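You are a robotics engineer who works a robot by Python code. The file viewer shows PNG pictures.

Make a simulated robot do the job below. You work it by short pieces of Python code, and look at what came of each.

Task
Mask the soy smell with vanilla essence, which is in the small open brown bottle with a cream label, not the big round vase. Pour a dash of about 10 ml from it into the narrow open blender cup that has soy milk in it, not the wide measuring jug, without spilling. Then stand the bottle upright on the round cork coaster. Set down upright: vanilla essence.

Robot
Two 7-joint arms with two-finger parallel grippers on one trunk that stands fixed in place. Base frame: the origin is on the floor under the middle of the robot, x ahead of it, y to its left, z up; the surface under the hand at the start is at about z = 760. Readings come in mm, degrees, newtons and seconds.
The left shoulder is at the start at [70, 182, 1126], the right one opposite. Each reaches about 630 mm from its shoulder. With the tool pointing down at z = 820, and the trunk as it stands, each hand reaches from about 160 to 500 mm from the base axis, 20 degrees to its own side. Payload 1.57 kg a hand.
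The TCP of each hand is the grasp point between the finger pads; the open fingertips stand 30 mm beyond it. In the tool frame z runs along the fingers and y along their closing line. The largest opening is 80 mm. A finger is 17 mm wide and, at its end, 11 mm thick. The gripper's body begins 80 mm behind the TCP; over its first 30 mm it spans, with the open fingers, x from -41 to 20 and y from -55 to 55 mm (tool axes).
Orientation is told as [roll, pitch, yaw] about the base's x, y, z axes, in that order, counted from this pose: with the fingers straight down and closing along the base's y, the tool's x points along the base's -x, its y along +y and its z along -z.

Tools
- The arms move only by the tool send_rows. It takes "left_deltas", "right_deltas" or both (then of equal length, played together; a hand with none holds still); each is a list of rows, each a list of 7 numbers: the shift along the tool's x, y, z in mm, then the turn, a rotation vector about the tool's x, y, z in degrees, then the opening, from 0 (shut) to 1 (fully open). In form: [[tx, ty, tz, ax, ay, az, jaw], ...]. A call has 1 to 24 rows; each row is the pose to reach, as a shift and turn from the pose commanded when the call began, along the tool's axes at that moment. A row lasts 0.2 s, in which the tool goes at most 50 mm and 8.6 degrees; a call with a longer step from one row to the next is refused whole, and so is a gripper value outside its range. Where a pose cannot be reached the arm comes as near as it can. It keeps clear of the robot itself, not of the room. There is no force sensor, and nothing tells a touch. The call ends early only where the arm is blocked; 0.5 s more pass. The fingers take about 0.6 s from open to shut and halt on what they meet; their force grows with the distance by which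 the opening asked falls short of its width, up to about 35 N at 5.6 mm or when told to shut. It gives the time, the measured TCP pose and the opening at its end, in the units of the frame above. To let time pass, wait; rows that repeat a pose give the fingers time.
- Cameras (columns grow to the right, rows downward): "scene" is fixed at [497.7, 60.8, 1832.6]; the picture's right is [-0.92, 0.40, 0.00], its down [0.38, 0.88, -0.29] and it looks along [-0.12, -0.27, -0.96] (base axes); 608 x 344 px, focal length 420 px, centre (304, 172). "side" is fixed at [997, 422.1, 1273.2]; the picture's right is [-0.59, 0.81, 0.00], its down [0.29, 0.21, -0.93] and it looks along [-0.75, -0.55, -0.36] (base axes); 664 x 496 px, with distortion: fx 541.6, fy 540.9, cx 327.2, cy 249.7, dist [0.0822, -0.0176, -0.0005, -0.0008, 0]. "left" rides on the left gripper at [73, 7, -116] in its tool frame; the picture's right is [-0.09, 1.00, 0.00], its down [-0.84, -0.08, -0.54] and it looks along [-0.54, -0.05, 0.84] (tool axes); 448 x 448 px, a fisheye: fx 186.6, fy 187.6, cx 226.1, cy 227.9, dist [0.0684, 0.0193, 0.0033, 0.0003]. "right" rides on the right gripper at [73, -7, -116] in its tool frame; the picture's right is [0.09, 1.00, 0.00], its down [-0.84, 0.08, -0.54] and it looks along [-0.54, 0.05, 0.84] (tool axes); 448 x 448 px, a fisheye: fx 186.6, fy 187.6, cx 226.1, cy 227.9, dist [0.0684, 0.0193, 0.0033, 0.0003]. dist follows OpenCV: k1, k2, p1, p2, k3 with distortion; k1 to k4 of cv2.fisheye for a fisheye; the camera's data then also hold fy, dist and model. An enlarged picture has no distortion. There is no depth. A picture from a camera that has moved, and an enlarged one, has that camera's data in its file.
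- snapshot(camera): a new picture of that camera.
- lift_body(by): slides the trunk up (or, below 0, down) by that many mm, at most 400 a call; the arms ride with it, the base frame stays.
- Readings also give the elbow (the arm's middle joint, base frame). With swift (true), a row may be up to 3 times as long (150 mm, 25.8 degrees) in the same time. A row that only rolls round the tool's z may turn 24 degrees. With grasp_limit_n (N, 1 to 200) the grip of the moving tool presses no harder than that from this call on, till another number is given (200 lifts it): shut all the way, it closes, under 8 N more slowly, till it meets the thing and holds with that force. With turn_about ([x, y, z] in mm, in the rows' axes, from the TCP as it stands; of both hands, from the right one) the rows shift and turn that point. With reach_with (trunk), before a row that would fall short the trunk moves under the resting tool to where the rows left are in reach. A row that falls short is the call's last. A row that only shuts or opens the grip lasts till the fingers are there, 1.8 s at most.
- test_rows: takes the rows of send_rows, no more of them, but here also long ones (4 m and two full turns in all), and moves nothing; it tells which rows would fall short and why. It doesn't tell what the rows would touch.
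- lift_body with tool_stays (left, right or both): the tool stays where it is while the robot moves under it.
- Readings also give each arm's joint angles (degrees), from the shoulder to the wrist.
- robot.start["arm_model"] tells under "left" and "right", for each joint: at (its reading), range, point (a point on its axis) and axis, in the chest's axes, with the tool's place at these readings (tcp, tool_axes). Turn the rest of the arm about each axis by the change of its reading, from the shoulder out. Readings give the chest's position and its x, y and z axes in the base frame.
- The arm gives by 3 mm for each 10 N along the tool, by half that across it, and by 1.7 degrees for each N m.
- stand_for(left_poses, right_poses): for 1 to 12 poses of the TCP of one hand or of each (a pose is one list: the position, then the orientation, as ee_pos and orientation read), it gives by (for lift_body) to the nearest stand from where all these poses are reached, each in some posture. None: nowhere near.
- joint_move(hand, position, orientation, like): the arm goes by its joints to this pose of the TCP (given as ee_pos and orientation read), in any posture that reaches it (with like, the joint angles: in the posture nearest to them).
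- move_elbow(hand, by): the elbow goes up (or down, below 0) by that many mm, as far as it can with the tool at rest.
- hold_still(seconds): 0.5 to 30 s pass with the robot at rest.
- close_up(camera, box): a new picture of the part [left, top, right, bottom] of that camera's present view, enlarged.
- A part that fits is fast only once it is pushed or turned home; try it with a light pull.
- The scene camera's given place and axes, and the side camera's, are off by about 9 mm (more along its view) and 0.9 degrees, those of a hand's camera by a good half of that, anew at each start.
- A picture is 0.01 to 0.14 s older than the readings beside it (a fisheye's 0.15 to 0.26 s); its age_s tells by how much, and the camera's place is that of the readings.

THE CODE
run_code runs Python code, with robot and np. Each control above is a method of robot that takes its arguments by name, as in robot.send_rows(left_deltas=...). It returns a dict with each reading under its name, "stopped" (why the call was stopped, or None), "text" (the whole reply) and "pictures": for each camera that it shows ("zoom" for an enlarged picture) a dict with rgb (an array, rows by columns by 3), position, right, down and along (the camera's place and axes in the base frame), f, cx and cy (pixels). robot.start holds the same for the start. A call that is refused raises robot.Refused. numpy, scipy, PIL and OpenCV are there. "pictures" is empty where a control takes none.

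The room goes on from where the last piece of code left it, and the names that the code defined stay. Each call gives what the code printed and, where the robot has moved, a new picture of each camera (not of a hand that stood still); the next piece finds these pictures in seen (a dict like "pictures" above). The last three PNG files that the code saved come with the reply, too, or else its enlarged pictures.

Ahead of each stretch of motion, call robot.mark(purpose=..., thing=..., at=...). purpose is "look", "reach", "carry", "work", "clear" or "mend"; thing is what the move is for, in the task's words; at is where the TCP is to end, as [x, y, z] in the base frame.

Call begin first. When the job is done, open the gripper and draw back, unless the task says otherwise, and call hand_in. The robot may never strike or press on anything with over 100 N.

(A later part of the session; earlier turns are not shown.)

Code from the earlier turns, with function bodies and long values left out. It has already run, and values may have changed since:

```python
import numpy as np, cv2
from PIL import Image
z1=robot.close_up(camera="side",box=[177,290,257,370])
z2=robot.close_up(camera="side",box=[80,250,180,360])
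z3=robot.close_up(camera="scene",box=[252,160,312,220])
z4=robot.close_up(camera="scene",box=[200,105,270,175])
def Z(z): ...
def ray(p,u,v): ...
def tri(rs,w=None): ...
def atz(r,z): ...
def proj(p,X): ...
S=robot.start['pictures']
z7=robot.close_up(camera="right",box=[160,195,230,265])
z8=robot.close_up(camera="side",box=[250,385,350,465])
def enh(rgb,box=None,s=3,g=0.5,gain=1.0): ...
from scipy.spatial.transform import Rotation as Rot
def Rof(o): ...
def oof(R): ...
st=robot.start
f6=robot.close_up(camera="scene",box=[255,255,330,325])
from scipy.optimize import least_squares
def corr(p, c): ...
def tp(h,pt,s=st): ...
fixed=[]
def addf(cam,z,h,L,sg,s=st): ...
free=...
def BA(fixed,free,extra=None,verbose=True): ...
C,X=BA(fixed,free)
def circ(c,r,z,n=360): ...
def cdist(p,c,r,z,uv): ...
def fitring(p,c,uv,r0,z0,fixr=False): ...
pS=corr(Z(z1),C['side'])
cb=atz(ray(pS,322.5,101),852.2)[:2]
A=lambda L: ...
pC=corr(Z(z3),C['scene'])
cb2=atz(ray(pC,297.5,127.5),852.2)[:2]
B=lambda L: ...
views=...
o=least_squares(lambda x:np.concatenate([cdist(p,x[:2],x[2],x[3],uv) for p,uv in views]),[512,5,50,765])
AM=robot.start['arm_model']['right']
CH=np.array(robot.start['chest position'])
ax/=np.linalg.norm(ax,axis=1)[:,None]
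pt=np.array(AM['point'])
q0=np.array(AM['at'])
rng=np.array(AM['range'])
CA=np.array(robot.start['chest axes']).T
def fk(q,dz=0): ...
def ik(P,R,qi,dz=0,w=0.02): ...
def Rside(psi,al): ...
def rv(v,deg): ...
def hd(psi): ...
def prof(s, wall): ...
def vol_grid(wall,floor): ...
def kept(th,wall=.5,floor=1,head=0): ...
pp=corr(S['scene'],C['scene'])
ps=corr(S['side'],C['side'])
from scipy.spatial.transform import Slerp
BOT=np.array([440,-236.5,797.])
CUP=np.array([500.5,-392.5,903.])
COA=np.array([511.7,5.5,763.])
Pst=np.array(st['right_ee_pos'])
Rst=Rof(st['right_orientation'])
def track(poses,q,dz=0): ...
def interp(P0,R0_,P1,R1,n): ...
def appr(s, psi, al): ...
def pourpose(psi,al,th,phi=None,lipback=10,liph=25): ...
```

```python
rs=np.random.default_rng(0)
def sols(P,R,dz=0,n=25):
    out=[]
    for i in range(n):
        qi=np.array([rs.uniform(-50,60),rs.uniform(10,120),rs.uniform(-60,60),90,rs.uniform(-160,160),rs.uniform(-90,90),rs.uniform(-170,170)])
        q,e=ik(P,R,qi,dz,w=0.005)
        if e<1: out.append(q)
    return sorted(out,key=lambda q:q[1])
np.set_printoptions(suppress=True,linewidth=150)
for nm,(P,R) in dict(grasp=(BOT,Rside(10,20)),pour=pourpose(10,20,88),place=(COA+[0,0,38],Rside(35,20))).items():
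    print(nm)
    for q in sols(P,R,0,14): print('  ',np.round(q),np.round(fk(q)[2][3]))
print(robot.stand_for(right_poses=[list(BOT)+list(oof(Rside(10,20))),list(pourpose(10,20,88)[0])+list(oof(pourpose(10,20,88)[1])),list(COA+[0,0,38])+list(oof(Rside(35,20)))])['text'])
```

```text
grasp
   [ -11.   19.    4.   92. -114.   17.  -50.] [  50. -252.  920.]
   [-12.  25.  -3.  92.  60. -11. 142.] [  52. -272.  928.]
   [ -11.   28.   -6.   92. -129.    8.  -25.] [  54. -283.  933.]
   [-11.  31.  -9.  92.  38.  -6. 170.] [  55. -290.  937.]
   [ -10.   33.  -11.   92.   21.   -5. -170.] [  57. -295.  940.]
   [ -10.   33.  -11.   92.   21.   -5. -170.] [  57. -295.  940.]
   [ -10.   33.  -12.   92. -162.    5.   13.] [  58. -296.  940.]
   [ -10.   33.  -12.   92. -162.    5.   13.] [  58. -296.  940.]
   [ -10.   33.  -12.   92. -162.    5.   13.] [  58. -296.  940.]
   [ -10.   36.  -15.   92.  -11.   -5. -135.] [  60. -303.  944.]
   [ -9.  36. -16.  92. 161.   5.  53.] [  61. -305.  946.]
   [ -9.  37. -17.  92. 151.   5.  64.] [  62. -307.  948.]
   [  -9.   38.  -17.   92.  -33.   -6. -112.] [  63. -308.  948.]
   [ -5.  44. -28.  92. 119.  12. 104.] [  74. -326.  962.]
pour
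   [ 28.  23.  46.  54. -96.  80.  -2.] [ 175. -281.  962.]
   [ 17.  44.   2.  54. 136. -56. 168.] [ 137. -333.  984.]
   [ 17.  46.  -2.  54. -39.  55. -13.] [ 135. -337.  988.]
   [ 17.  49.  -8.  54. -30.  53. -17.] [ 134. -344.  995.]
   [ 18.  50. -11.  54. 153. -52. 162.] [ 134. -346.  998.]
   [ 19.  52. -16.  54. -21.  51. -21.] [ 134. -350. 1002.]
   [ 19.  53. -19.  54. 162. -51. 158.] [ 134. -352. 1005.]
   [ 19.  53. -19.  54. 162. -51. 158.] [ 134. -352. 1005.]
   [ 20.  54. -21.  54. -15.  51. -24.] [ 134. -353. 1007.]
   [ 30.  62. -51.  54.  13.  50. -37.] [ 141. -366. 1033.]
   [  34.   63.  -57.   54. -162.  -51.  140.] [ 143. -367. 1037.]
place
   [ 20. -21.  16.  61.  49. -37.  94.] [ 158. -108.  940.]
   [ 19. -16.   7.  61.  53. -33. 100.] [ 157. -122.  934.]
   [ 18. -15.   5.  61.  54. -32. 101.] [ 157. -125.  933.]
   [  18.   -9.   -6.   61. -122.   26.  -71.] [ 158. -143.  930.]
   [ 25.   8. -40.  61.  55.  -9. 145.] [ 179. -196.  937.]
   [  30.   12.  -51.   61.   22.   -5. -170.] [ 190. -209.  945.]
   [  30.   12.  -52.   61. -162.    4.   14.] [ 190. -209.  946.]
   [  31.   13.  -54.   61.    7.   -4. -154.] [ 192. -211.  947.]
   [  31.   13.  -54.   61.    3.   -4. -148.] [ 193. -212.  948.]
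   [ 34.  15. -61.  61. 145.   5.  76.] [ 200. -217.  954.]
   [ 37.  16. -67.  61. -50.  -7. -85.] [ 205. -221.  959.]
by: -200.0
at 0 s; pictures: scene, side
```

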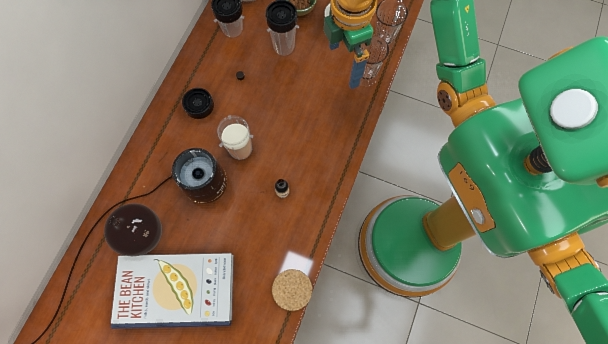

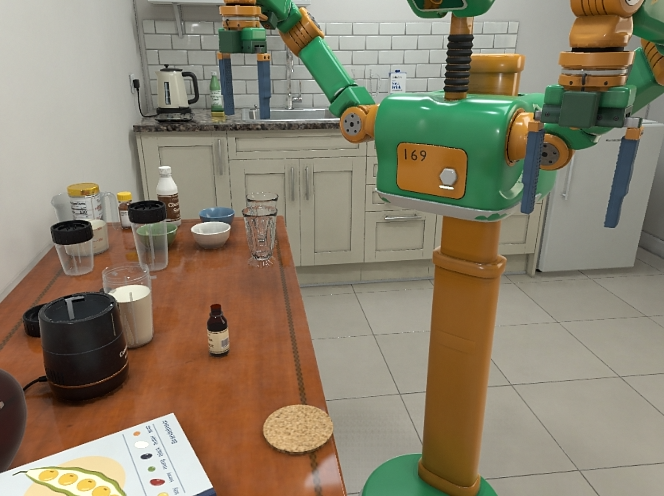

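```python
def iksw(P,R,qi,dz,q3):
    def r(q):
        p,Rq,_=fk(q,dz)
        return np.r_[p-P,np.degrees(Rot.from_matrix(Rq@R.T).as_rotvec())*3,0.3*(q[2]-q3)]
    o=least_squares(r,qi);return o.x,np.linalg.norm(o.fun[:6])
for dz in (0,-100,-200):
  for psi in (-10,15):
    al=20
    qg,e=iksw(BOT,Rside(psi,al),np.array([0,25,0,92,60,-20,142.]),dz,0);print(dz,psi,'grasp',np.round(qg),round(e,1),np.round(fk(qg,dz)[2][3]))
    for off in (-90,-65,90):
        q,e=iksw(*pourpose(psi,al,87,psi+off),np.array([17,44,0,54,136 if off<0 else 60,-56,168 if off<0 else 40.]),dz,0);print('     pour',off,np.round(q),round(e,1),np.round(fk(q,dz)[2][3]))
  for psi in (25,45,65):
    q,e=iksw(COA+[0,0,38],Rside(psi,al),np.array([18,0,0,61,53,-33,100.]),dz,-30);print('   place',psi,np.round(q),round(e,1),np.round(fk(q,dz)[2][3]))
```

```text
0 -10 grasp [-12.   6.   0.  97. -28. -18. 216.] 0.0 [  47. -202.  909.]
     pour -90 [  6.  41.   0.  79. 136. -17. 171.] 0.0 [ 108. -324.  965.]
     pour -65 [ 24.  52.   0.  63. 105. -63. 208.] 0.0 [ 145. -353. 1013.]
     pour 90 [  6.  39.  -0.  81. -52. -24. 184.] 0.0 [ 109. -318.  960.]
0 15 grasp [-10.  26.  -0.  89.  85. -17. 117.] 0.0 [  56. -276.  929.]
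     pour -90 [ 25.  45.   0.  42. 134. -67. 165.] 0.0 [ 154. -334.  995.]
     pour -65 [ 62.  47.   0.  12.  83. -97. 172.] 19.9 [ 211. -340. 1076.]
     pour 90 [ 19.  45.  -0.  51. 153. -24. -20.] 0.0 [ 141. -335.  988.]
   place 25 [ 19.  -1. -30.  64.  -4. -11. 193.] 0.0 [ 158. -165.  926.]
   place 45 [ 29.   6. -30.  52.  93. -25.  99.] 0.0 [ 191. -191.  944.]
   place 65 [ 50.   1. -30.  12. 112. -51.  68.] 12.1 [ 248. -174. 1000.]
-100 -10 grasp [-11.  10.  -0. 124. -11. -46. 201.] 0.0 [  52. -218.  811.]
     pour -90 [  6.  58.  -0.  97.  79. -11. 248.] 0.0 [ 104. -367.  915.]
     pour -65 [ 36.  59.  -0.  72. 100. -71. 226.] 0.0 [ 153. -368.  949.]
     pour 90 [  7.  56.  -0.  99. -16. -40. 162.] 0.0 [ 107. -361.  907.]
-100 15 grasp [-15.  45.   0. 116.  37. -24. 187.] 0.0 [  52. -335.  871.]
     pour -90 [ 18.  59.  -0.  69. 139. -54. 186.] 0.0 [ 126. -368.  927.]
     pour -65 [  80.   49.    0.   12.   73. -106.  184.] 12.2 [ 215. -345. 1025.]
     pour 90 [ 14.  61.  -0.  74. 110. -11.  41.] 0.0 [ 117. -371.  928.]
   place 25 [ 20.   2. -30.  93.   2. -40. 190.] 0.0 [ 163. -178.  828.]
   place 45 [ 29.  13. -30.  84.  52. -37. 152.] 0.0 [ 190. -220.  848.]
   place 65 [ 43.  13. -30.  57.  92. -53. 110.] 0.0 [ 231. -220.  884.]
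-200 -10 grasp [  6.  16.  -0. 140.  -2. -78. 198.] 0.0 [ 113. -240.  720.]
     pour -90 [-16. 112.   0. 102. 115.  19. 261.] 0.0 [ 113. -383.  999.]
     pour -65 [ 65.  53.   0.  65.  84. -91. 237.] 0.0 [ 197. -356.  891.]
     pour 90 [ 23.  64.  -0. 104.   7. -52. 145.] 0.0 [ 127. -377.  848.]
-200 15 grasp [-18.  81.   5. 130.  21. -28. 240.] 0.9 [  81. -397.  890.]
     pour -90 [ 32.  66.  -0.  74. 128. -55. 209.] 0.0 [ 136. -380.  863.]
     pour -65 [ 100.   48.    0.   12.   63. -111.  196.] 18.9 [ 211. -342.  974.]
     pour 90 [ 28.  68.  -0.  80.  77. -25.  81.] 0.0 [ 126. -384.  866.]
   place 25 [ 33.   3. -30. 106.   7. -64. 194.] 0.0 [ 204. -179.  753.]
   place 45 [ 41.  17. -30.  97.  46. -54. 172.] 0.0 [ 222. -232.  778.]
   place 65 [ 51.  18. -30.  74.  84. -59. 135.] 0.0 [ 246. -238.  810.]
at 0 s; pictures: none, as the robot has not moved
```

```python
def pose6(P,R): return [float(v) for v in list(P)+list(oof(R))]
for psi in (0,10,20):
    print('grasp',psi,robot.stand_for(right_poses=[pose6(BOT,Rside(psi,20))])['text'].split('\n')[0],
      '| pre',robot.stand_for(right_poses=[pose6(BOT-100*Rside(psi,20)[:,2],Rside(psi,20))])['text'].split('\n')[0],
      '| pour',robot.stand_for(right_poses=[pose6(*pourpose(psi,20,88))])['text'].split('\n')[0])
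for psi in (25,35,45,55):
    print('place',psi,robot.stand_for(right_poses=[pose6(COA+[0,0,38],Rside(psi,20))])['text'].split('\n')[0],
    robot.stand_for(right_poses=[pose6(COA+[0,0,38]-90*Rside(psi,20)[:,2],Rside(psi,20))])['text'].split('\n')[0])
```

```text
grasp 0 by: 0.0 | pre by: 0.0 | pour by: -100.0
grasp 10 by: 0.0 | pre by: 0.0 | pour by: -200.0
grasp 20 by: 0.0 | pre by: 0.0 | pour by: -200.0
place 25 by: -100.0 by: 0.0
place 35 by: -100.0 by: 0.0
place 45 by: -200.0 by: 0.0
place 55 by: -200.0 by: -100.0
at 0 s; pictures: scene, side
```

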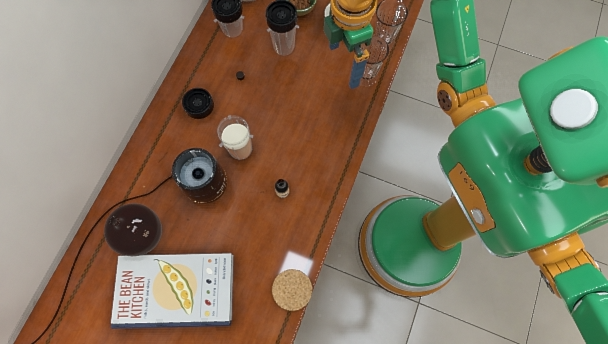

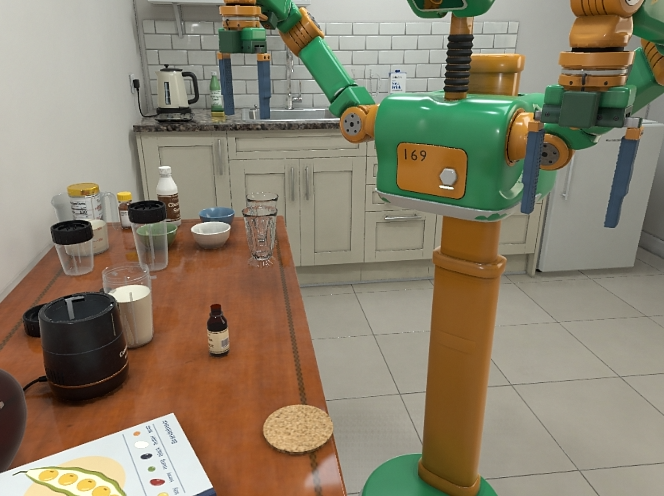

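```python
g1=tri([ray(pp,373,54),ray(ps,260,211)]);g2=tri([ray(pp,391,10),ray(ps,262,197)]);print(g1,g2)
OBS=dict(glass1=(g1[0][:2],42,g1[0][2]),glass2=(g2[0][:2],42,g2[0][2]),cup=(CUP[:2],48,903),blender=(np.array([620,-336.]),62,896),bottle=(BOT[:2],18,853),tall=(np.array([272,-637.]),48,945),vase=(np.array([794,-250.]),80,930))
def box(x,y,z,n=5): return np.array([[a,b,c] for a in np.linspace(*x,n) for b in np.linspace(*y,n) for c in np.linspace(*z,n)])
def handpts(gap=80):
    g=gap/2
    L=[box((-8.5,8.5),(s*g,s*(g+11)),(0,30),3) for s in(-1,1)]+[box((-8.5,8.5),(s*g,s*(g+16)),(-80,0),5) for s in(-1,1)]
    L+=[box((-41,20),(-55,55),(-110,-80)),box((-45,45),(-45,45),(-210,-110)),box((45,95),(-30,30),(-140,-100),3)]
    return np.vstack(L)
def dobs(Pts,rad=0,skip=()):
    d={}
    for k,(c,r,zt) in OBS.items():
        if k in skip: continue
        a=np.clip(np.linalg.norm(Pts[:,:2]-c,axis=1)-r,0,None);b=np.clip(Pts[:,2]-zt,0,None)
        d[k]=np.hypot(a,b).min()-rad
    a=np.clip((438-(Pts[:,0]-Pts[:,1]))/1.414,0,None);d['table']=np.hypot(a,np.clip(Pts[:,2]-760,0,None)).min()-rad
    return d
def clear(q,gap=80,skip=()):
    P,R,J=fk(q);d=dobs(P+handpts(gap)@R.T,0,skip)
    arm=np.vstack([np.linspace(J[1],J[3],8),np.linspace(J[3],J[5],8)]);d2=dobs(arm,50,skip)
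    return {k:min(d[k],d2[k]) for k in d}
PSI,AL=8,18
Rg=Rside(PSI,AL);G=np.array([440,-236.5,799.])
PRE=G-105*hd(PSI)+[0,0,70]
for q3 in (20,10,0,-10):
    qp,e=iksw(PRE,Rg,np.array([-20,30,0,110,-95,17,-63.]),0,q3);print(q3,np.round(qp),round(e,1),np.round(fk(qp)[2][3]))
    qq,e=iksw(G,Rg,qp,0,q3);print('     grasp',np.round(qq),round(e,1),np.round(fk(qq)[2][3]),{k:round(v) for k,v in clear(qq).items()})
```

```text
(array([  93.63926564, -452.42020995,  899.70552618]), [array([-1.7,  1.8, -0.3]), array([ 1.7, -1.8,  0.3])]) (array([ -17.67476617, -557.30601515,  892.80857813]), [array([ 1.6, -1.8,  0.3]), array([-1.6,  1.8, -0.3])])
20 [ -45.   17.   20.  127. -115.   19.  -41.] 0.0 [ -61. -253.  965.]
     grasp [  -9.    2.   20.   91. -111.   30.  -70.] 0.0 [  57. -195.  908.] {'glass1': 137, 'glass2': 274, 'cup': 64, 'blender': 90, 'bottle': 22, 'tall': 276, 'vase': 238, 'table': 22}
10 [ -51.   39.   10.  127.  -36.   -9. -109.] 0.0 [ -47. -321. 1004.]
     grasp [ -11.   11.   10.   92.   70.  -20. -241.] 0.0 [  49. -227.  913.] {'glass1': 121, 'glass2': 246, 'cup': 64, 'blender': 90, 'bottle': 22, 'tall': 276, 'vase': 238, 'table': 22}
0 [ -54.   59.    0.  127. -249.   27.  115.] 0.0 [  -7. -369. 1043.]
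     grasp [ -12.   21.   -0.   91. -115.   10.  -46.] 0.0 [  48. -258.  922.] {'glass1': 101, 'glass2': 216, 'cup': 64, 'blender': 90, 'bottle': 22, 'tall': 276, 'vase': 238, 'table': 22}
-10 [ -51.   72.  -10.  127. -251.   40.  124.] 0.0 [  29. -387. 1065.]
     grasp [ -11.   30.  -10.   91. -180.    4.   28.] 0.0 [  53. -286.  935.] {'glass1': 80, 'glass2': 192, 'cup': 64, 'blender': 90, 'bottle': 22, 'tall': 276, 'vase': 238, 'table': 22}
at 0 s; pictures: none, as the robot has not moved
```

```python
def canon(q):
    q=q.copy()
    if q[5]<0: q[4]-=180;q[5]*=-1;q[6]-=180
    q[4]=(q[4]+270)%360-270;q[6]=(q[6]+180)%360-180
    return q
G=np.array([440,-236.5,800.])
for PSI,AL in ((20,14),(30,14)):
    Rg=Rside(PSI,AL);PRE=G-100*hd(PSI)+[0,0,55]
    keys=dict(pre=(PRE,Rg),grasp=(G,Rg),lift=(G+[5,-20,100],Rside(10,AL)),t45=pourpose(0,AL,45,liph=45),pour=pourpose(0,AL,87),mid=(np.array([470,-110,870.]),Rside(30,AL)),place=(COA+[0,0,40],Rside(38,AL)),back=(COA+[0,0,80]-90*hd(38),Rside(38,AL)))
    for k,(P,R) in keys.items():
        s=''
        for q3 in (15,0,-15,-35):
            q,e=iksw(P,R,np.array([0,30,0,90,-95,17,-63.]),0,q3);q=canon(q);s+=' %s%s'%(np.round(q).astype(int),'' if e<1 else '!')
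        print(PSI,k,s)
```

```text
20 pre  [ -44   40   15  107  -31   20 -113] [ -48   62    0  107   48   24 -179] [-44  75 -15 107  70  36 167] [-29  82 -35 107  77  44 163]
20 grasp  [ -6  15  15  79 -80  36 -92] [  -8   27    0   79  -57   24 -102] [  -6   38  -15   79  -19   17 -128] [   0   48  -35   79   36   19 -170]
20 lift  [ -13   21   15  112 -126   31  -30] [ -16   43    0  112 -158   15   19] [ -13   59  -15  112 -212   17   86] [  -1   70  -35  112 -230   26  114]
20 t45  [  5  33  15  82 -91  31 -14] [  3  46   0  82 -70  17 -20] [  5  57 -15  82 -19   8 -59] [  14   66  -35   82   53   12 -120]
20 pour  [  6  32  15  78 -67  33   3] [  4  44   0  78 -35  23 -15] [  6  54 -15  78   4  20 -44] [ 14  63 -35  78  41  24 -70]
20 mid  [   2   -7   15   99 -124   51  -66] [   0    9    0   99 -120   37  -52] [   2   24  -15   99 -123   22  -35] [  10   39  -35   99 -160   10   18]
20 place  [  21  -17   15   52 -111   38 -103] [ 21 -10   0  52 -99  31 -99] [ 21  -3 -15  52 -85  23 -99] [  25    6  -35   52  -55   14 -110]
20 back  [  -2  -16   15   96 -122   55  -80] [  -4   -1    0   96 -116   41  -69] [  -2   14  -15   96 -113   26  -57] [   6   29  -35   96 -125   10  -28]
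30 pre  [ -36   47   15   93  -32   38 -109] [ -40   65    0   93   12   34 -142] [ -36   75  -15   93   37   39 -160] [ -23   81  -35   93   49   44 -168]
30 grasp  [  0  20  15  69 -75  50 -98] [  -2   30    0   69  -56   40 -105] [   0   39  -15   69  -32   33 -116] [   6   49  -35   69    0   30 -137]
30 lift  [ -13   21   15  112 -126   31  -30] [ -16   43    0  112 -158   15   19] [ -13   59  -15  112 -212   17   86] [  -1   70  -35  112 -230   26  114]
30 t45  [  5  33  15  82 -91  31 -14] [  3  46   0  82 -70  17 -20] [  5  57 -15  82 -19   8 -59] [  14   66  -35   82   53   12 -120]
30 pour  [  6  32  15  78 -67  33   3] [  4  44   0  78 -35  23 -15] [  6  54 -15  78   4  20 -44] [ 14  63 -35  78  41  24 -70]
30 mid  [   2   -7   15   99 -124   51  -66] [   0    9    0   99 -120   37  -52] [   2   24  -15   99 -123   22  -35] [  10   39  -35   99 -160   10   18]
30 place  [  21  -17   15   52 -111   38 -103] [ 21 -10   0  52 -99  31 -99] [ 21  -3 -15  52 -85  23 -99] [  25    6  -35   52  -55   14 -110]
30 back  [  -2  -16   15   96 -122   55  -80] [  -4   -1    0   96 -116   41  -69] [  -2   14  -15   96 -113   26  -57] [   6   29  -35   96 -125   10  -28]
at 0 s; pictures: none, as the robot has not moved
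```

```python
PSI,AL=20,14
Rg=Rside(PSI,AL);PRE=G-100*hd(PSI)+[0,0,60]
for q3 in (15,25):
    qp,e=iksw(PRE,Rg,np.array([-44,40,15,107,-31,20,-113.]),0,q3);print(np.round(qp),e,np.round(fk(qp)[2][3]))
    for s in np.linspace(0,1,11):
        q=q0+(qp-q0)*s;P,R,J=fk(q);d=clear(q);k=min(d,key=d.get)
        line=Pst+(PRE-Pst)*np.clip((P-Pst)@(PRE-Pst)/np.sum((PRE-Pst)**2),0,1)
        print('  ',round(s,1),np.round(P),np.round(R[:,2],2),k,round(d[k]),'off line',round(np.linalg.norm(P-line)))
```

```text
[ -45.   42.   15.  109.  -26.   19. -116.] 4.919768513106181e-13 [ -28. -331. 1000.]
   0.0 [ 259. -314. 1178.] [ 0.  0. -1.] glass1 274 off line 3
   0.1 [ 312. -366. 1132.] [ 0.14 -0.09 -0.99] tall 237 off line 68
   0.2 [ 356. -414. 1087.] [ 0.27 -0.2  -0.94] cup 174 off line 131
   0.3 [ 390. -452. 1045.] [ 0.41 -0.29 -0.87] cup 117 off line 181
   0.4 [ 416. -476. 1007.] [ 0.54 -0.35 -0.77] cup 81 off line 214
   0.5 [ 433. -481.  974.] [ 0.67 -0.36 -0.65] cup 66 off line 228
   0.6 [ 440. -468.  945.] [ 0.79 -0.31 -0.53] cup 57 off line 219
   0.7 [ 436. -437.  920.] [ 0.88 -0.2  -0.43] cup 27 off line 190
   0.8 [ 419. -391.  898.] [ 0.94 -0.05 -0.34] cup 10 off line 141
   0.9 [ 389. -334.  879.] [ 0.95  0.14 -0.27] cup 31 off line 77
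   1.0 [ 346. -271.  860.] [ 0.91  0.33 -0.24] glass1 30 off line 0
[-38.  26.  25. 109. -66.  33. -86.] 2.8199978067292685e-10 [ -33. -283.  962.]
   0.0 [ 259. -314. 1178.] [ 0.  0. -1.] glass1 274 off line 3
   0.1 [ 320. -377. 1136.] [ 0.2  -0.13 -0.97] tall 233 off line 82
   0.2 [ 370. -436. 1100.] [ 0.38 -0.27 -0.89] cup 171 off line 158
   0.3 [ 410. -482. 1072.] [ 0.54 -0.39 -0.74] cup 130 off line 217
   0.4 [ 437. -508. 1052.] [ 0.69 -0.46 -0.56] cup 112 off line 254
   0.5 [ 453. -511. 1035.] [ 0.81 -0.46 -0.37] cup 104 off line 265
   0.6 [ 456. -491. 1018.] [ 0.91 -0.38 -0.2 ] cup 89 off line 250
   0.7 [ 446. -451.  995.] [ 0.97 -0.23 -0.08] cup 61 off line 211
   0.8 [ 425. -395.  962.] [ 1.   -0.04 -0.04] cup 26 off line 153
   0.9 [ 392. -332.  916.] [ 0.98  0.16 -0.1 ] cup 25 off line 81
   1.0 [ 346. -271.  860.] [ 0.91  0.33 -0.24] glass1 35 off line 0
at 0 s; pictures: none, as the robot has not moved
```

```python
def rows_from(P0,Ra,poses,jaw):
    out=[]
    for i,(P,R) in enumerate(poses):
        j=jaw[i] if np.ndim(jaw) else jaw
        out.append([float(v) for v in list(Ra.T@(P-P0))+list(np.degrees(Rot.from_matrix(Ra.T@R).as_rotvec()))+[j]])
    return out
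def steps(P0,Ra,poses):
    L=[(P0,Ra)]+list(poses)
    return (max(np.linalg.norm(b[0]-a[0]) for a,b in zip(L,L[1:])),max(np.degrees(Rot.from_matrix(a[1].T@b[1]).magnitude()) for a,b in zip(L,L[1:])))
for sgn in (1,-1):
    path=[]
    for s in np.linspace(0,1,25)[1:]:
        Rb=Rside(PSI*s,90+(AL-90)*s)
        path.append((Pst+(PRE-Pst)*s,Rb@rv([0,0,1],sgn*180*(1-s))))
    print(sgn,steps(Pst,Rst,path))
    r=robot.test_rows(right_deltas=rows_from(Pst,Rst,path,1));print(r['text']);print(r.keys())
```

```text
1 (np.float64(13.830530935295993), np.float64(8.9481287027604))
right hand would fall short: row 14, 15, 16, 22 (row 14: joint 4 at its end (1 is at the shoulder); short by 11.0 mm and 6.0 degrees; another posture of the arm reaches the last pose; with reach_with the robot looks for a place from which the rows are in reach)
dict_keys(['stopped', 'text', 'right hand would fall short', 'pictures'])
-1 (np.float64(13.830530935295993), np.float64(7.9748592167197145))
right hand would fall short: row 14, 15, 16 (row 14: joint 4 at its end (1 is at the shoulder); short by 7.0 mm and 4.0 degrees; another posture of the arm reaches the last pose; with reach_with the robot looks for a place from which the rows are in reach)
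dict_keys(['stopped', 'text', 'right hand would fall short', 'pictures'])
at 0 s; pictures: scene, side
```

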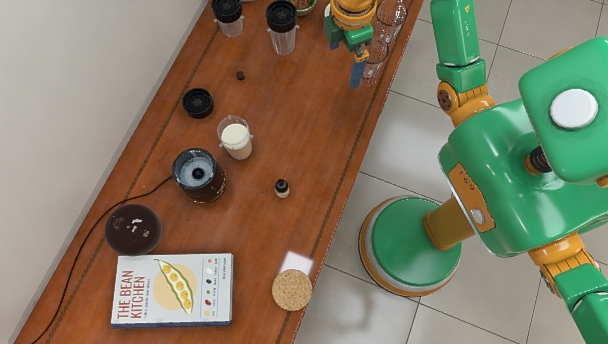

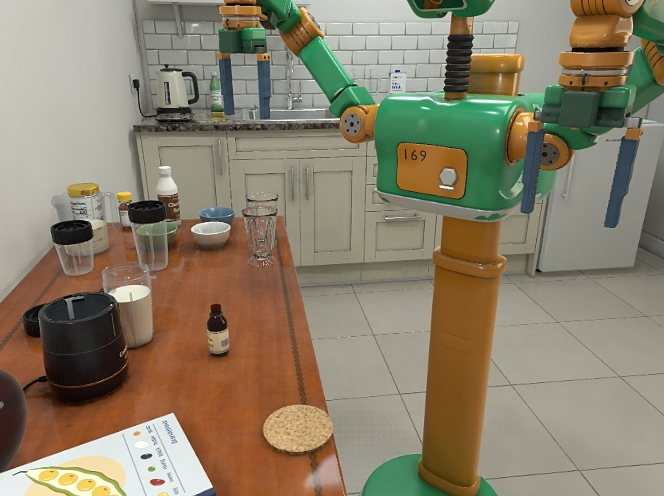

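```python
import io,contextlib
def approach(sgn,n,bulge=(70,10,0),PRE=PRE,psi=PSI,al=AL):
    path=[]
    for s in np.linspace(0,1,n+1)[1:]:
        Rb=Rside(psi*s,90+(al-90)*s)
        path.append((Pst+(PRE-Pst)*s+np.array(bulge)*4*s*(1-s),Rb@rv([0,0,1],sgn*180*(1-s))))
    return path
def rest(psip,phi=None):
    return [(G-50*hd(PSI)+[0,0,15],Rg),(G,Rg),(G+[5,-20,100],Rside(18,AL)),pourpose(psip+6,AL,30,None if phi is None else phi+6,liph=55),pourpose(psip,AL,60,phi,liph=35),pourpose(psip,AL,90,phi),pourpose(psip,AL,60,phi,liph=35),pourpose(psip+6,AL,30,None if phi is None else phi+6,liph=55),(G+[15,0,100],Rside(20,AL)),(np.array([480,-100,860.]),Rside(30,AL)),(COA+[0,0,40],Rside(35,AL)),(COA+[0,0,70]-90*hd(35),Rside(35,AL))]
for sgn in (1,-1):
  for psip in (0,10):
    r=robot.test_rows(right_deltas=rows_from(Pst,Rst,approach(sgn,12)+rest(psip),1));print(sgn,psip,r['text'].split('\n')[0])
```

```text
1 0 right hand would fall short: row 11 (row 11: joint 5 at its end (1 is at the shoulder); short by 6.0 mm and 66.0 degrees; another posture of the arm reaches the last pose; with reach_with the robot looks for a place from which the rows are in reach)
1 10 right hand would fall short: row 11 (row 11: joint 5 at its end (1 is at the shoulder); short by 6.0 mm and 66.0 degrees; another posture of the arm reaches the last pose; with reach_with the robot looks for a place from which the rows are in reach)
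-1 0 right hand would fall short: row 16, 21 (row 16: joint 7 at its end (1 is at the shoulder); short by 101.0 mm and 319.0 degrees; another posture of the arm reaches the last pose; with reach_with the robot looks for a place from which the rows are in reach)
-1 10 right hand would fall short: row 16, 21 (row 16: joint 7 at its end (1 is at the shoulder); short by 98.0 mm and 322.0 degrees; another posture of the arm reaches the last pose; with reach_with the robot looks for a place from which the rows are in reach)
at 0 s; pictures: scene, side
```

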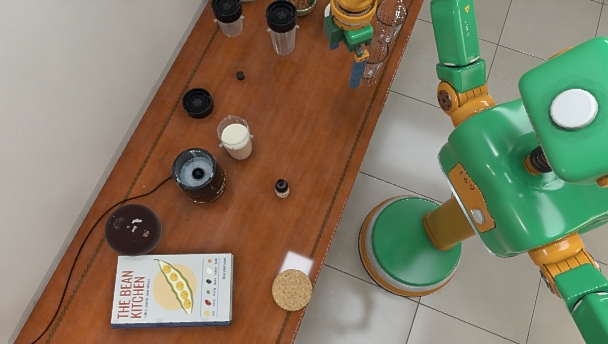

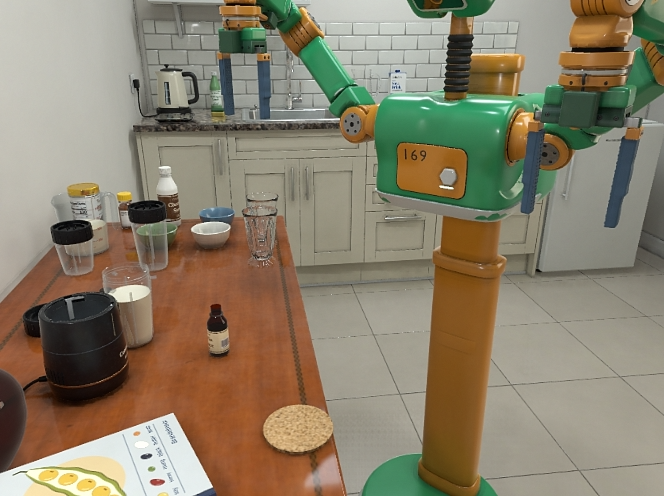

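```python
def rows_from(P0,Ra,poses,jaw):
    out=[];prev=np.zeros(3)
    for i,(P,R) in enumerate(poses):
        j=jaw[i] if np.ndim(jaw) else jaw
        v=np.degrees(Rot.from_matrix(Ra.T@R).as_rotvec());n=np.linalg.norm(v)
        if n>90:
            v2=v*(1-360/n)
            if np.linalg.norm(v2-prev)<np.linalg.norm(v-prev): v=v2
        prev=v
        out.append([float(a) for a in list(Ra.T@(P-P0))+list(v)+[j]])
    return out
for sgn in (1,-1):
  for psip in (0,10):
    r=robot.test_rows(right_deltas=rows_from(Pst,Rst,approach(sgn,12)+rest(psip),1));print(sgn,psip,r['text'].split('\n')[0])
```

```text
1 0 every row is in reach
1 10 every row is in reach
-1 0 right hand would fall short: row 16, 17 (row 16: joint 7 at its end (1 is at the shoulder); short by 73.0 mm and 26.0 degrees; another posture of the arm reaches the last pose; with reach_with the robot looks for a place from which the rows are in reach)
-1 10 right hand would fall short: row 16, 17 (row 16: joint 7 at its end (1 is at the shoulder); short by 82.0 mm and 30.0 degrees; another posture of the arm reaches the last pose; with reach_with the robot looks for a place from which the rows are in reach)
at 0 s; pictures: scene, side
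```

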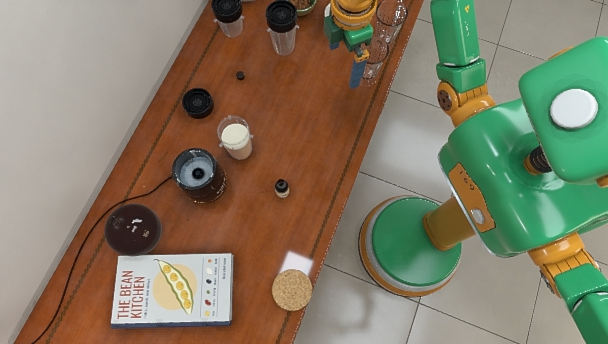

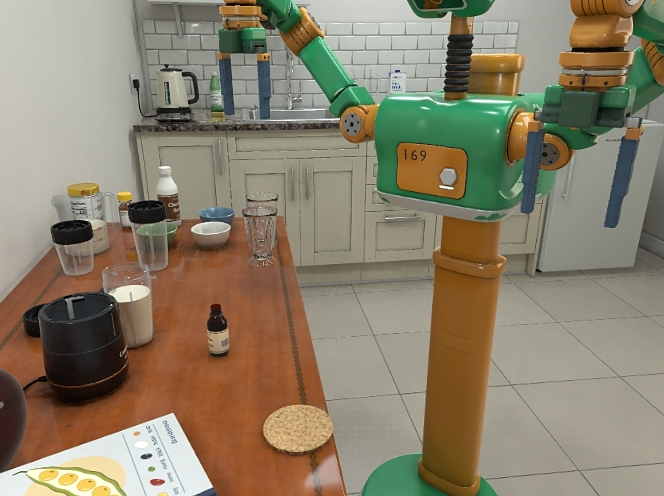

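```python
PRE=G-88*hd(PSI)+[0,0,55]
def approach2(n,mix,bulge=(70,10,0)):
    base=approach(1,n,bulge,PRE)
    V=np.array(rows_from(Pst,Rst,base,1))[:,3:6]
    s=np.linspace(0,1,n+1)[1:,None]
    V=(1-mix)*V+mix*s*V[-1]
    return [(P,Rst@Rot.from_rotvec(np.radians(v)).as_matrix()) for (P,_),v in zip(base,V)]
for mix in (0.3,0.5,0.7):
    path=approach2(24,mix);print(mix,steps(Pst,Rst,path))
    print(robot.test_rows(right_deltas=rows_from(Pst,Rst,path,1))['text'].split('\n')[0])
    print(robot.test_rows(right_deltas=rows_from(Pst,Rst,approach2(12,mix)+rest(0),1))['text'].split('\n')[0])
path=approach2(24,0.3)
q=q0
for P,R in path[1::2]:
    d=dobs(P+handpts()@R.T);k=min(d,key=d.get);W=P-210*R[:,2];dw=dobs(W[None],50);kw=min(dw,key=dw.get)
    print(np.round(P),np.round(R[:,2],2),k,round(d[k]),'wrist',np.round(W),kw,round(dw[kw]))
```

```text
0.3 (np.float64(20.612386667746623), np.float64(8.593701725491789))
every row is in reach
every row is in reach
0.5 (np.float64(20.612386667746623), np.float64(8.486587222921903))
right hand would fall short: row 14, 15, 16, 17, 18, 19, 20, 21, 22, 23, 24 (row 14: joint 4 at its end (1 is at the shoulder); short by 13.0 mm and 8.0 degrees; another posture of the arm reaches the last pose; with reach_with the robot looks for a place from which the rows are in reach)
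right hand would fall short: row 7, 8, 9, 10, 11, 12 (row 7: joint 4 at its end (1 is at the shoulder); short by 14.0 mm and 9.0 degrees; another posture of the arm reaches the last pose; with reach_with the robot looks for a place from which the rows are in reach)
0.7 (np.float64(20.612386667746623), np.float64(8.367245692417608))
right hand would fall short: row 13, 14, 15, 16, 17, 18, 19, 20, 21, 22, 23, 24 (row 13: joint 4 at its end (1 is at the shoulder); short by 12.0 mm and 7.0 degrees; another posture of the arm reaches the last pose; with reach_with the robot looks for a place from which the rows are in reach)
right hand would fall short: row 7, 8, 9, 10, 11, 12, 13, 14, 15, 16, 17, 18, 19, 20, 21, 22, 23, 24 (row 7: joint 4 at its end (1 is at the shoulder); short by 26.0 mm and 15.0 degrees; another posture of the arm reaches the last pose; with reach_with the robot looks for a place from which the rows are in reach)
[ 290. -308. 1151.] [ 0.09 -0.05 -0.99] cup 263 wrist [ 271. -298. 1360.] cup 449
[ 316. -302. 1124.] [ 0.2  -0.09 -0.98] cup 228 wrist [ 274. -283. 1329.] cup 422
[ 338. -296. 1097.] [ 0.31 -0.11 -0.94] cup 200 wrist [ 272. -272. 1295.] cup 395
[ 355. -290. 1070.] [ 0.43 -0.12 -0.9 ] cup 176 wrist [ 265. -264. 1258.] glass1 367
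[ 369. -285. 1043.] [ 0.54 -0.11 -0.83] cup 156 wrist [ 255. -261. 1218.] glass1 330
[ 379. -281. 1016.] [ 0.65 -0.09 -0.76] bottle 130 wrist [ 243. -263. 1175.] glass1 290
[ 385. -277.  989.] [ 0.74 -0.04 -0.67] bottle 104 wrist [ 230. -269. 1130.] glass1 247
[ 387. -274.  963.] [ 0.82  0.02 -0.58] bottle 83 wrist [ 216. -278. 1084.] glass1 201
[ 386. -271.  936.] [ 0.87  0.09 -0.49] bottle 67 wrist [ 203. -291. 1038.] glass1 156
[ 380. -269.  909.] [ 0.9   0.17 -0.4 ] bottle 57 wrist [ 191. -305.  992.] glass1 113
[ 371. -268.  882.] [ 0.91  0.25 -0.31] bottle 42 wrist [ 179. -321.  948.] glass1 74
[ 357. -267.  855.] [ 0.91  0.33 -0.24] bottle 52 wrist [ 166. -336.  906.] glass1 45
at 0 s; pictures: scene, side
```

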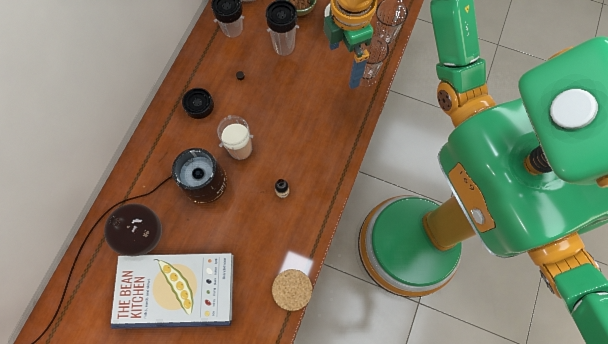

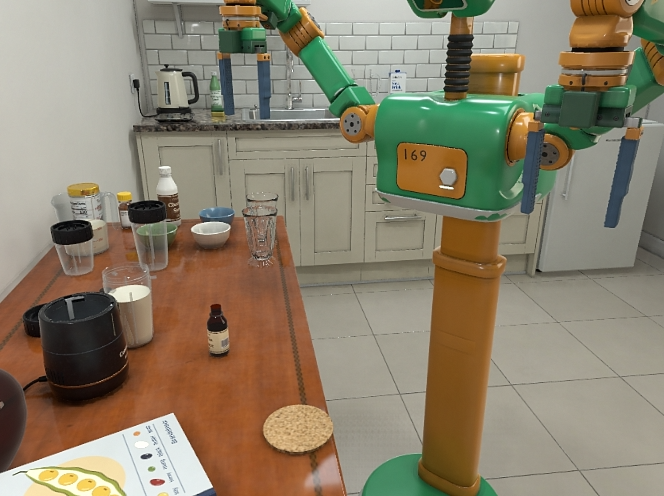

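```python
CUPBOX=[85,255,175,325]
def avg(cam,box,n=3):
    L=[Z(robot.close_up(camera=cam,box=box)) for i in range(n)]
    p=dict(L[0]);p['rgbf']=np.mean([l['rgb'].astype(float) for l in L],0);return p
base_side=avg('side',CUPBOX,4);base_scene=avg('scene',[207,108,264,165],4)
Image.fromarray(base_side['rgb']).save('base_side.png')
path=approach2(24,0.32,(88,5,0));print(steps(Pst,Rst,path))
t1=robot.test_rows(right_deltas=rows_from(Pst,Rst,path,1))['text'];t2=robot.test_rows(right_deltas=rows_from(Pst,Rst,approach2(12,0.32,(88,5,0))+rest(0),1))['text'];print(t1,t2)
print(min(min(dobs(P+handpts()@R.T).values()) for P,R in path))
if 'every row' in t1 and 'every row' in t2:
    robot.mark(purpose="reach",thing="vanilla essence bottle",at=[float(v) for v in PRE])
    r=robot.send_rows(right_deltas=rows_from(Pst,Rst,path,1));print(r['text'])
```

```text
(np.float64(22.700735335479248), np.float64(8.5830880298524))
every row is in reach every row is in reach
37.21611915447027
clock: 5.3
left_ee_pos: [338.1, 279.2, 1113.1]
left_orientation: [0.0, 0.1, 0.0]
left_finger_gap: 80.1
left_joint angles: [-23.3, 133.0, 40.7, 82.9, 128.1, -102.4, 21.1]
left_elbow: [148.3, 333.7, 1264.8]
right_ee_pos: [357.4, -266.6, 855.5]
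right_orientation: [-0.7, 76.2, -160.8]
right_finger_gap: 79.9
right_joint angles: [-0.1, 82.7, -64.6, 107.2, -97.6, -45.6, -19.6]
right_elbow: [79.2, -397.0, 1079.3]
right joints allow a turn about the tool's z of: [190.0, -150.0]
trunk travel left (down, up): [-764.0, 176.0]
chest position: [1.0, 1.0, 1127.2]
chest axes: [[1.0, 0.0, -0.0015], [0.0, 1.0, 0.0004], [0.0015, -0.0004, 1.0]]
at 5 s; pictures: scene, right, side, base_side.png
```

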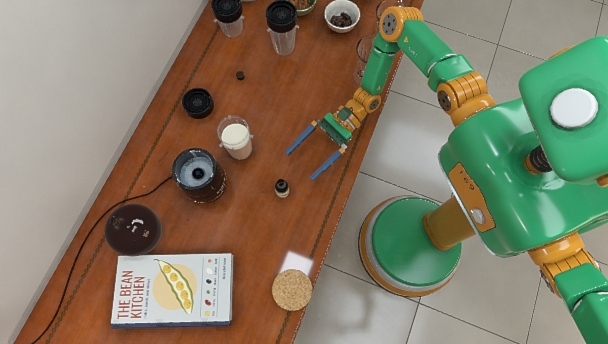

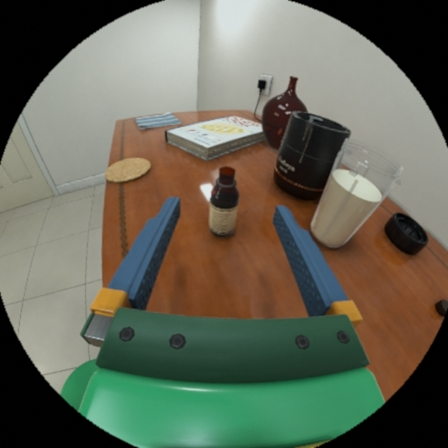

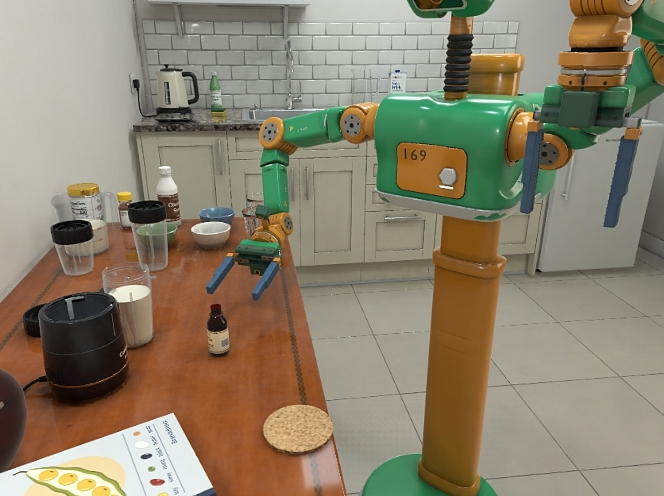

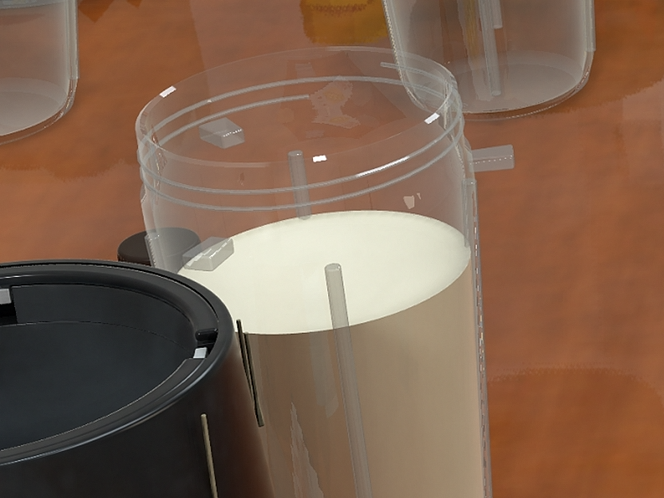

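```python
s1=r
h1=robot.close_up(camera="right",box=[186,162,264,240])
h2=robot.close_up(camera="right",box=[300,135,415,250])
h3=robot.close_up(camera="side",box=[190,250,300,360])
print(proj(corr(Z(h1),C['right']),[[440,-236.3,852.3],[440,-236.3,760]]))
for s in (-1,1):
    pts=[tp('right',[x,s*y,30],s1) for x in(-8.5,8.5) for y in (40,51)]
    print(np.round(proj(corr(Z(h3),C['side']),pts)).tolist())
```

```text
[[226.4849841   73.35961413]
 [194.99973049 399.7653565 ]]
[[362.0, 227.0], [387.0, 231.0], [355.0, 194.0], [381.0, 198.0]]
[[183.0, 203.0], [159.0, 199.0], [175.0, 170.0], [150.0, 167.0]]
at 5 s; pictures: 073_zoom.png, 074_zoom.png, 075_zoom.png
```

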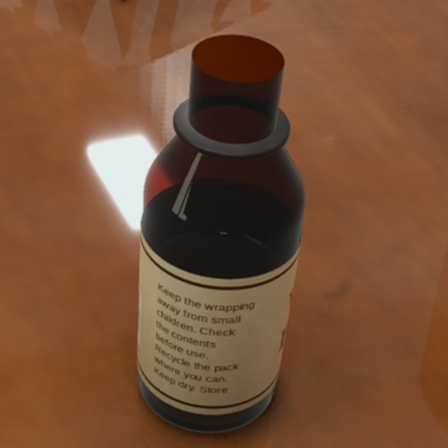

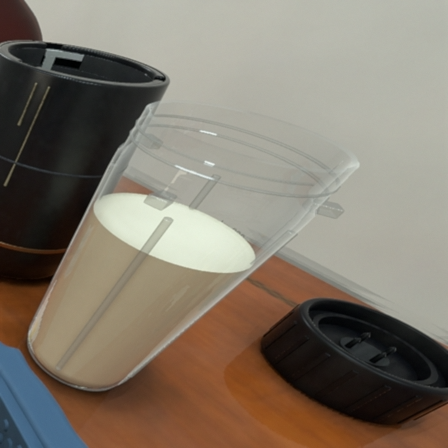

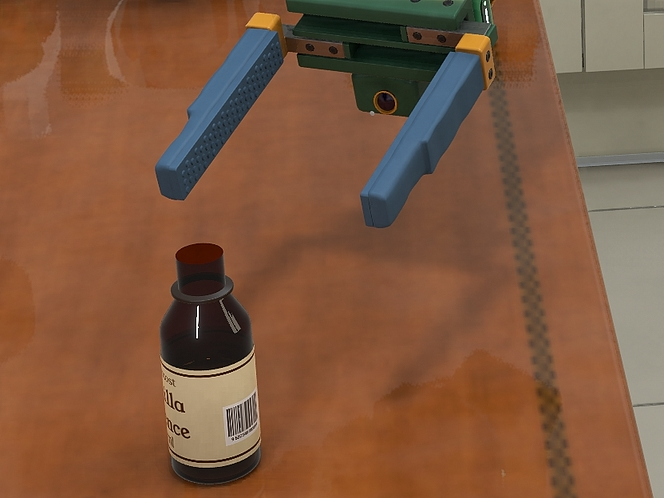

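```python
h4=robot.close_up(camera="right",box=[92,133,167,208])
h5=robot.close_up(camera="scene",box=[255,130,355,205])
h6=robot.close_up(camera="right",box=[150,170,310,260])
for s in (-1,1):
    pts=[tp('right',[x,s*y,30],s1) for x in(-8.5,8.5) for y in (40,51)]
    print(np.round(proj(corr(Z(h5),C['scene']),pts)).tolist())
print(proj(corr(Z(h4),C['right']),[COA]))
```

```text
[[326.0, 225.0], [340.0, 239.0], [320.0, 221.0], [335.0, 235.0]]
[[227.0, 124.0], [214.0, 110.0], [220.0, 118.0], [207.0, 104.0]]
[[238.47278532 246.81802475]]
at 5 s; pictures: 076_zoom.png, 077_zoom.png, 078_zoom.png
```

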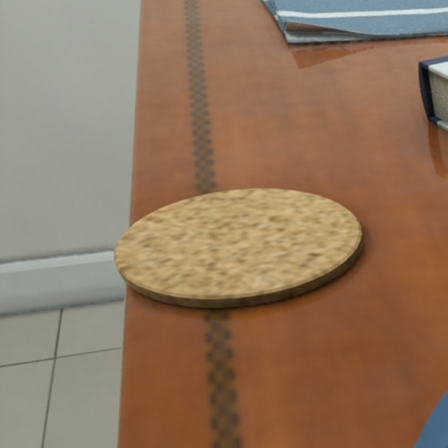

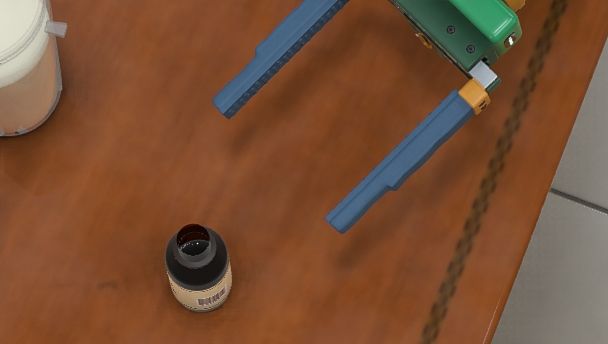

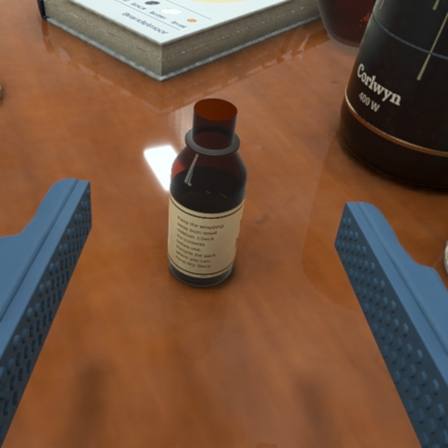

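```python
addf('side',h3,'right',[((-8.5,-40,30),(365,226)),((8.5,-40,30),(359,192)),((-8.5,40,30),(186,200)),((8.5,51,30),(154,165))],3,s1)
addf('scene',h5,'right',[((-8.5,-40,30),(331,222)),((8.5,-40,30),(325,218)),((8.5,-51,30),(340,232)),((8.5,51,30),(213,100)),((8.5,40,30),(226,114))],2.5,s1)
free['mouth'].append(('right',Z(h1),(238.5,58.5),1.5))
free['milk'].append(('right',Z(h2),(170,231),4))
free['coaster'].append(('right',Z(h4),(240,241),3))
free['book'].append(('right',Z(h6),(162,44),2))
C,X=BA(fixed,free)
pH=corr(Z(h1),C['right']);cb=X['mouth'][:2]
print('mouth',fitring(pH,cb,[(192,54),(285,63),(240,34),(237,84)],9,852))
print('collar',fitring(pH,cb,[(173,120),(291,131),(235,158)],12,837))
print('labeltop',fitring(pH,cb,[(140,232),(225,278),(180,268),(280,266),(225,181)],18,810))
print('bottom',fitring(pH,cb,[(141,396),(205,433),(170,425),(255,420)],18,760))
print('liq',fitring(pH,cb,[(224,232),(250,238),(180,238)],17,800,True))
Image.fromarray(enh(Z(h1)['rgb'],[130,20,320,300],4,0.6,3)).save('a.png')
```

```text
scene [  2.3   -7.19 -12.25   0.71  -0.74  -0.32]
side [-2.41 -9.5  -6.46 -0.37 -0.4   0.12]
right [-1.52 -4.47  4.92 -0.15  0.41  0.14]
left [ 1.98 -4.51 12.87 -0.03  0.22  0.03]
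mouth [ 442.8 -236.6  853.1] [0.5 0.4 0.5]
milk [ 503.3 -393.   856.6] [0.8 0.9 1.1]
coaster [515.7   6.1 762.6] [1.  0.8 1.1]
book [ 620.2 -133.8  790.4] [1.5 1.3 1.3]
[ 1.4  0.   0.5 -0.3 -0.9  0.3  0.   0.1  0.7 -0.   1.1 -0.5 -0.8 -0.7 -0.5  0.3  0.6 -0.3  0.8 -0.6 -0.5  0.2  0.5 -0.5  0.7  0.2  1.  -0.9 -0.
  0.7  0.5 -0.9  0.8  0.3  0.1 -1.1 -0.3  0.7 -0.4 -0.5  0.3 -0.1  0.1  0.3  0.4  0.6  0.3  0.4 -0.2  0.1 -0.   0.1 -0.4  0.3 -0.6  1.  -0.5  0.9
 -1.4 -0.6 -0.7 -0.2 -0.2 -0.5  0.1 -0.3 -1.2  0.1  0.   0.2  0.3  0.2  0.   0.3 -0.1  0.2  0.5  0.3  0.1  0.4  0.9 -0.3  0.2  0.9  0.8 -0.8  1.
  0.2 -0.2 -0.9  1.1  5.2  0.8  0.7]
mouth (array([  9. , 853.3]), array([-2.3,  1.4,  0.8,  1. ]))
collar (array([ 11.9, 839. ]), array([-2.4,  2.2,  0.3]))
labeltop (array([ 17.3, 812.7]), array([ 1.1, -0.9, -1.5,  1.4, -1. ]))
bottom (array([ 16.8, 762.4]), array([-1.5, -0.5, -0.5,  2.4]))
liq (17, np.float64(797.7), array([ 0.8,  2.1, -3. ]))
at 5 s; pictures: a.png
```

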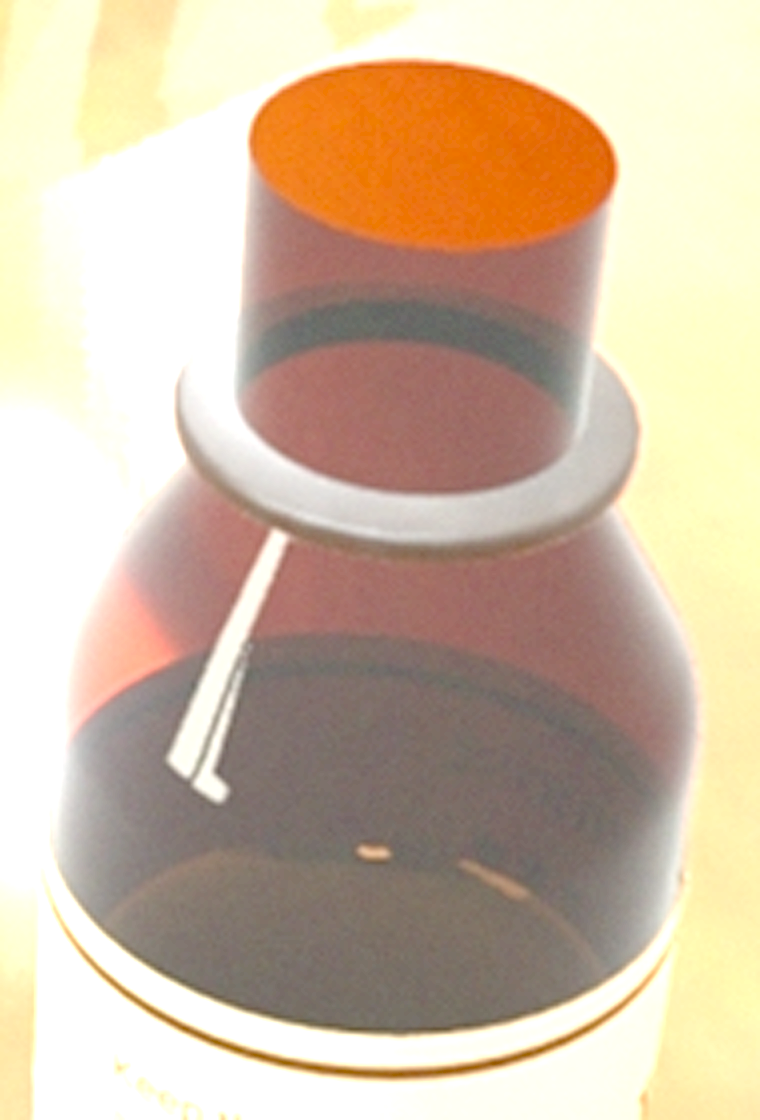

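```python
BXY=np.array([442.6,-236.6]);TZ=760.
G=np.r_[BXY,801.]-6*Rg[:,2]
Pc,Rc=PRE.copy(),Rg.copy()
def ease(n): 
    s=np.linspace(0,1,n+1)[1:];return s*s*(3-2*s)
def bez(pts,s):
    pts=[np.array(p,float) for p in pts]
    while len(pts)>1: pts=[a+(b-a)*s for a,b in zip(pts,pts[1:])]
    return pts[0]
def go(poses,jaw,test=True,**kw):
    global Pc,Rc
    rows=rows_from(Pc,Rc,poses,jaw)
    if test:
        t=robot.test_rows(right_deltas=rows)['text']
        if 'every row' not in t: print(t);raise RuntimeError('not in reach')
    r=robot.send_rows(right_deltas=rows,**kw)
    Pc,Rc=poses[-1][0].copy(),poses[-1][1].copy()
    return r
def show(r):
    P=np.array(r['right_ee_pos']);R=Rof(r['right_orientation'])
    print('t',r['clock'],'stopped',r['stopped'],'P',P,'err',np.round(P-Pc,1),np.round(np.degrees(Rot.from_matrix(R@Rc.T).as_rotvec()),2),'gap',r['right_finger_gap'],'q',r['right_joint angles'],'elbow',r['right_elbow'])
path=[(bez([PRE,G-45*Rg[:,2],G],s),Rg) for s in ease(8)]
robot.mark(purpose="reach",thing="vanilla essence bottle",at=[float(v) for v in G])
r=go(path,np.linspace(1,0.72,9)[1:]);show(r);s2=r
k1=robot.close_up(camera="side",box=[170,275,290,365])
k2=robot.close_up(camera="right",box=[140,130,320,310])
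k3=robot.close_up(camera="scene",box=[255,155,325,215])
print(proj(corr(Z(k2),C['right']),[[*BXY,853],[*BXY,760]]))
```

```text
t 8.3 stopped None P [ 436.2 -239.   803.7] err [-0.9 -0.4  1.2] [0.07 0.02 0.09] gap 57.9 q [15.1, 58.3, -63.8, 81.9, -108.2, -30.5, -12.3] elbow [114.4, -355.0, 1003.6]
[[233.41009658 105.92082611]
 [204.34983984 316.34823823]]
at 8 s; pictures: scene, right, side, 081_zoom.png, 082_zoom.png, 083_zoom.png
```

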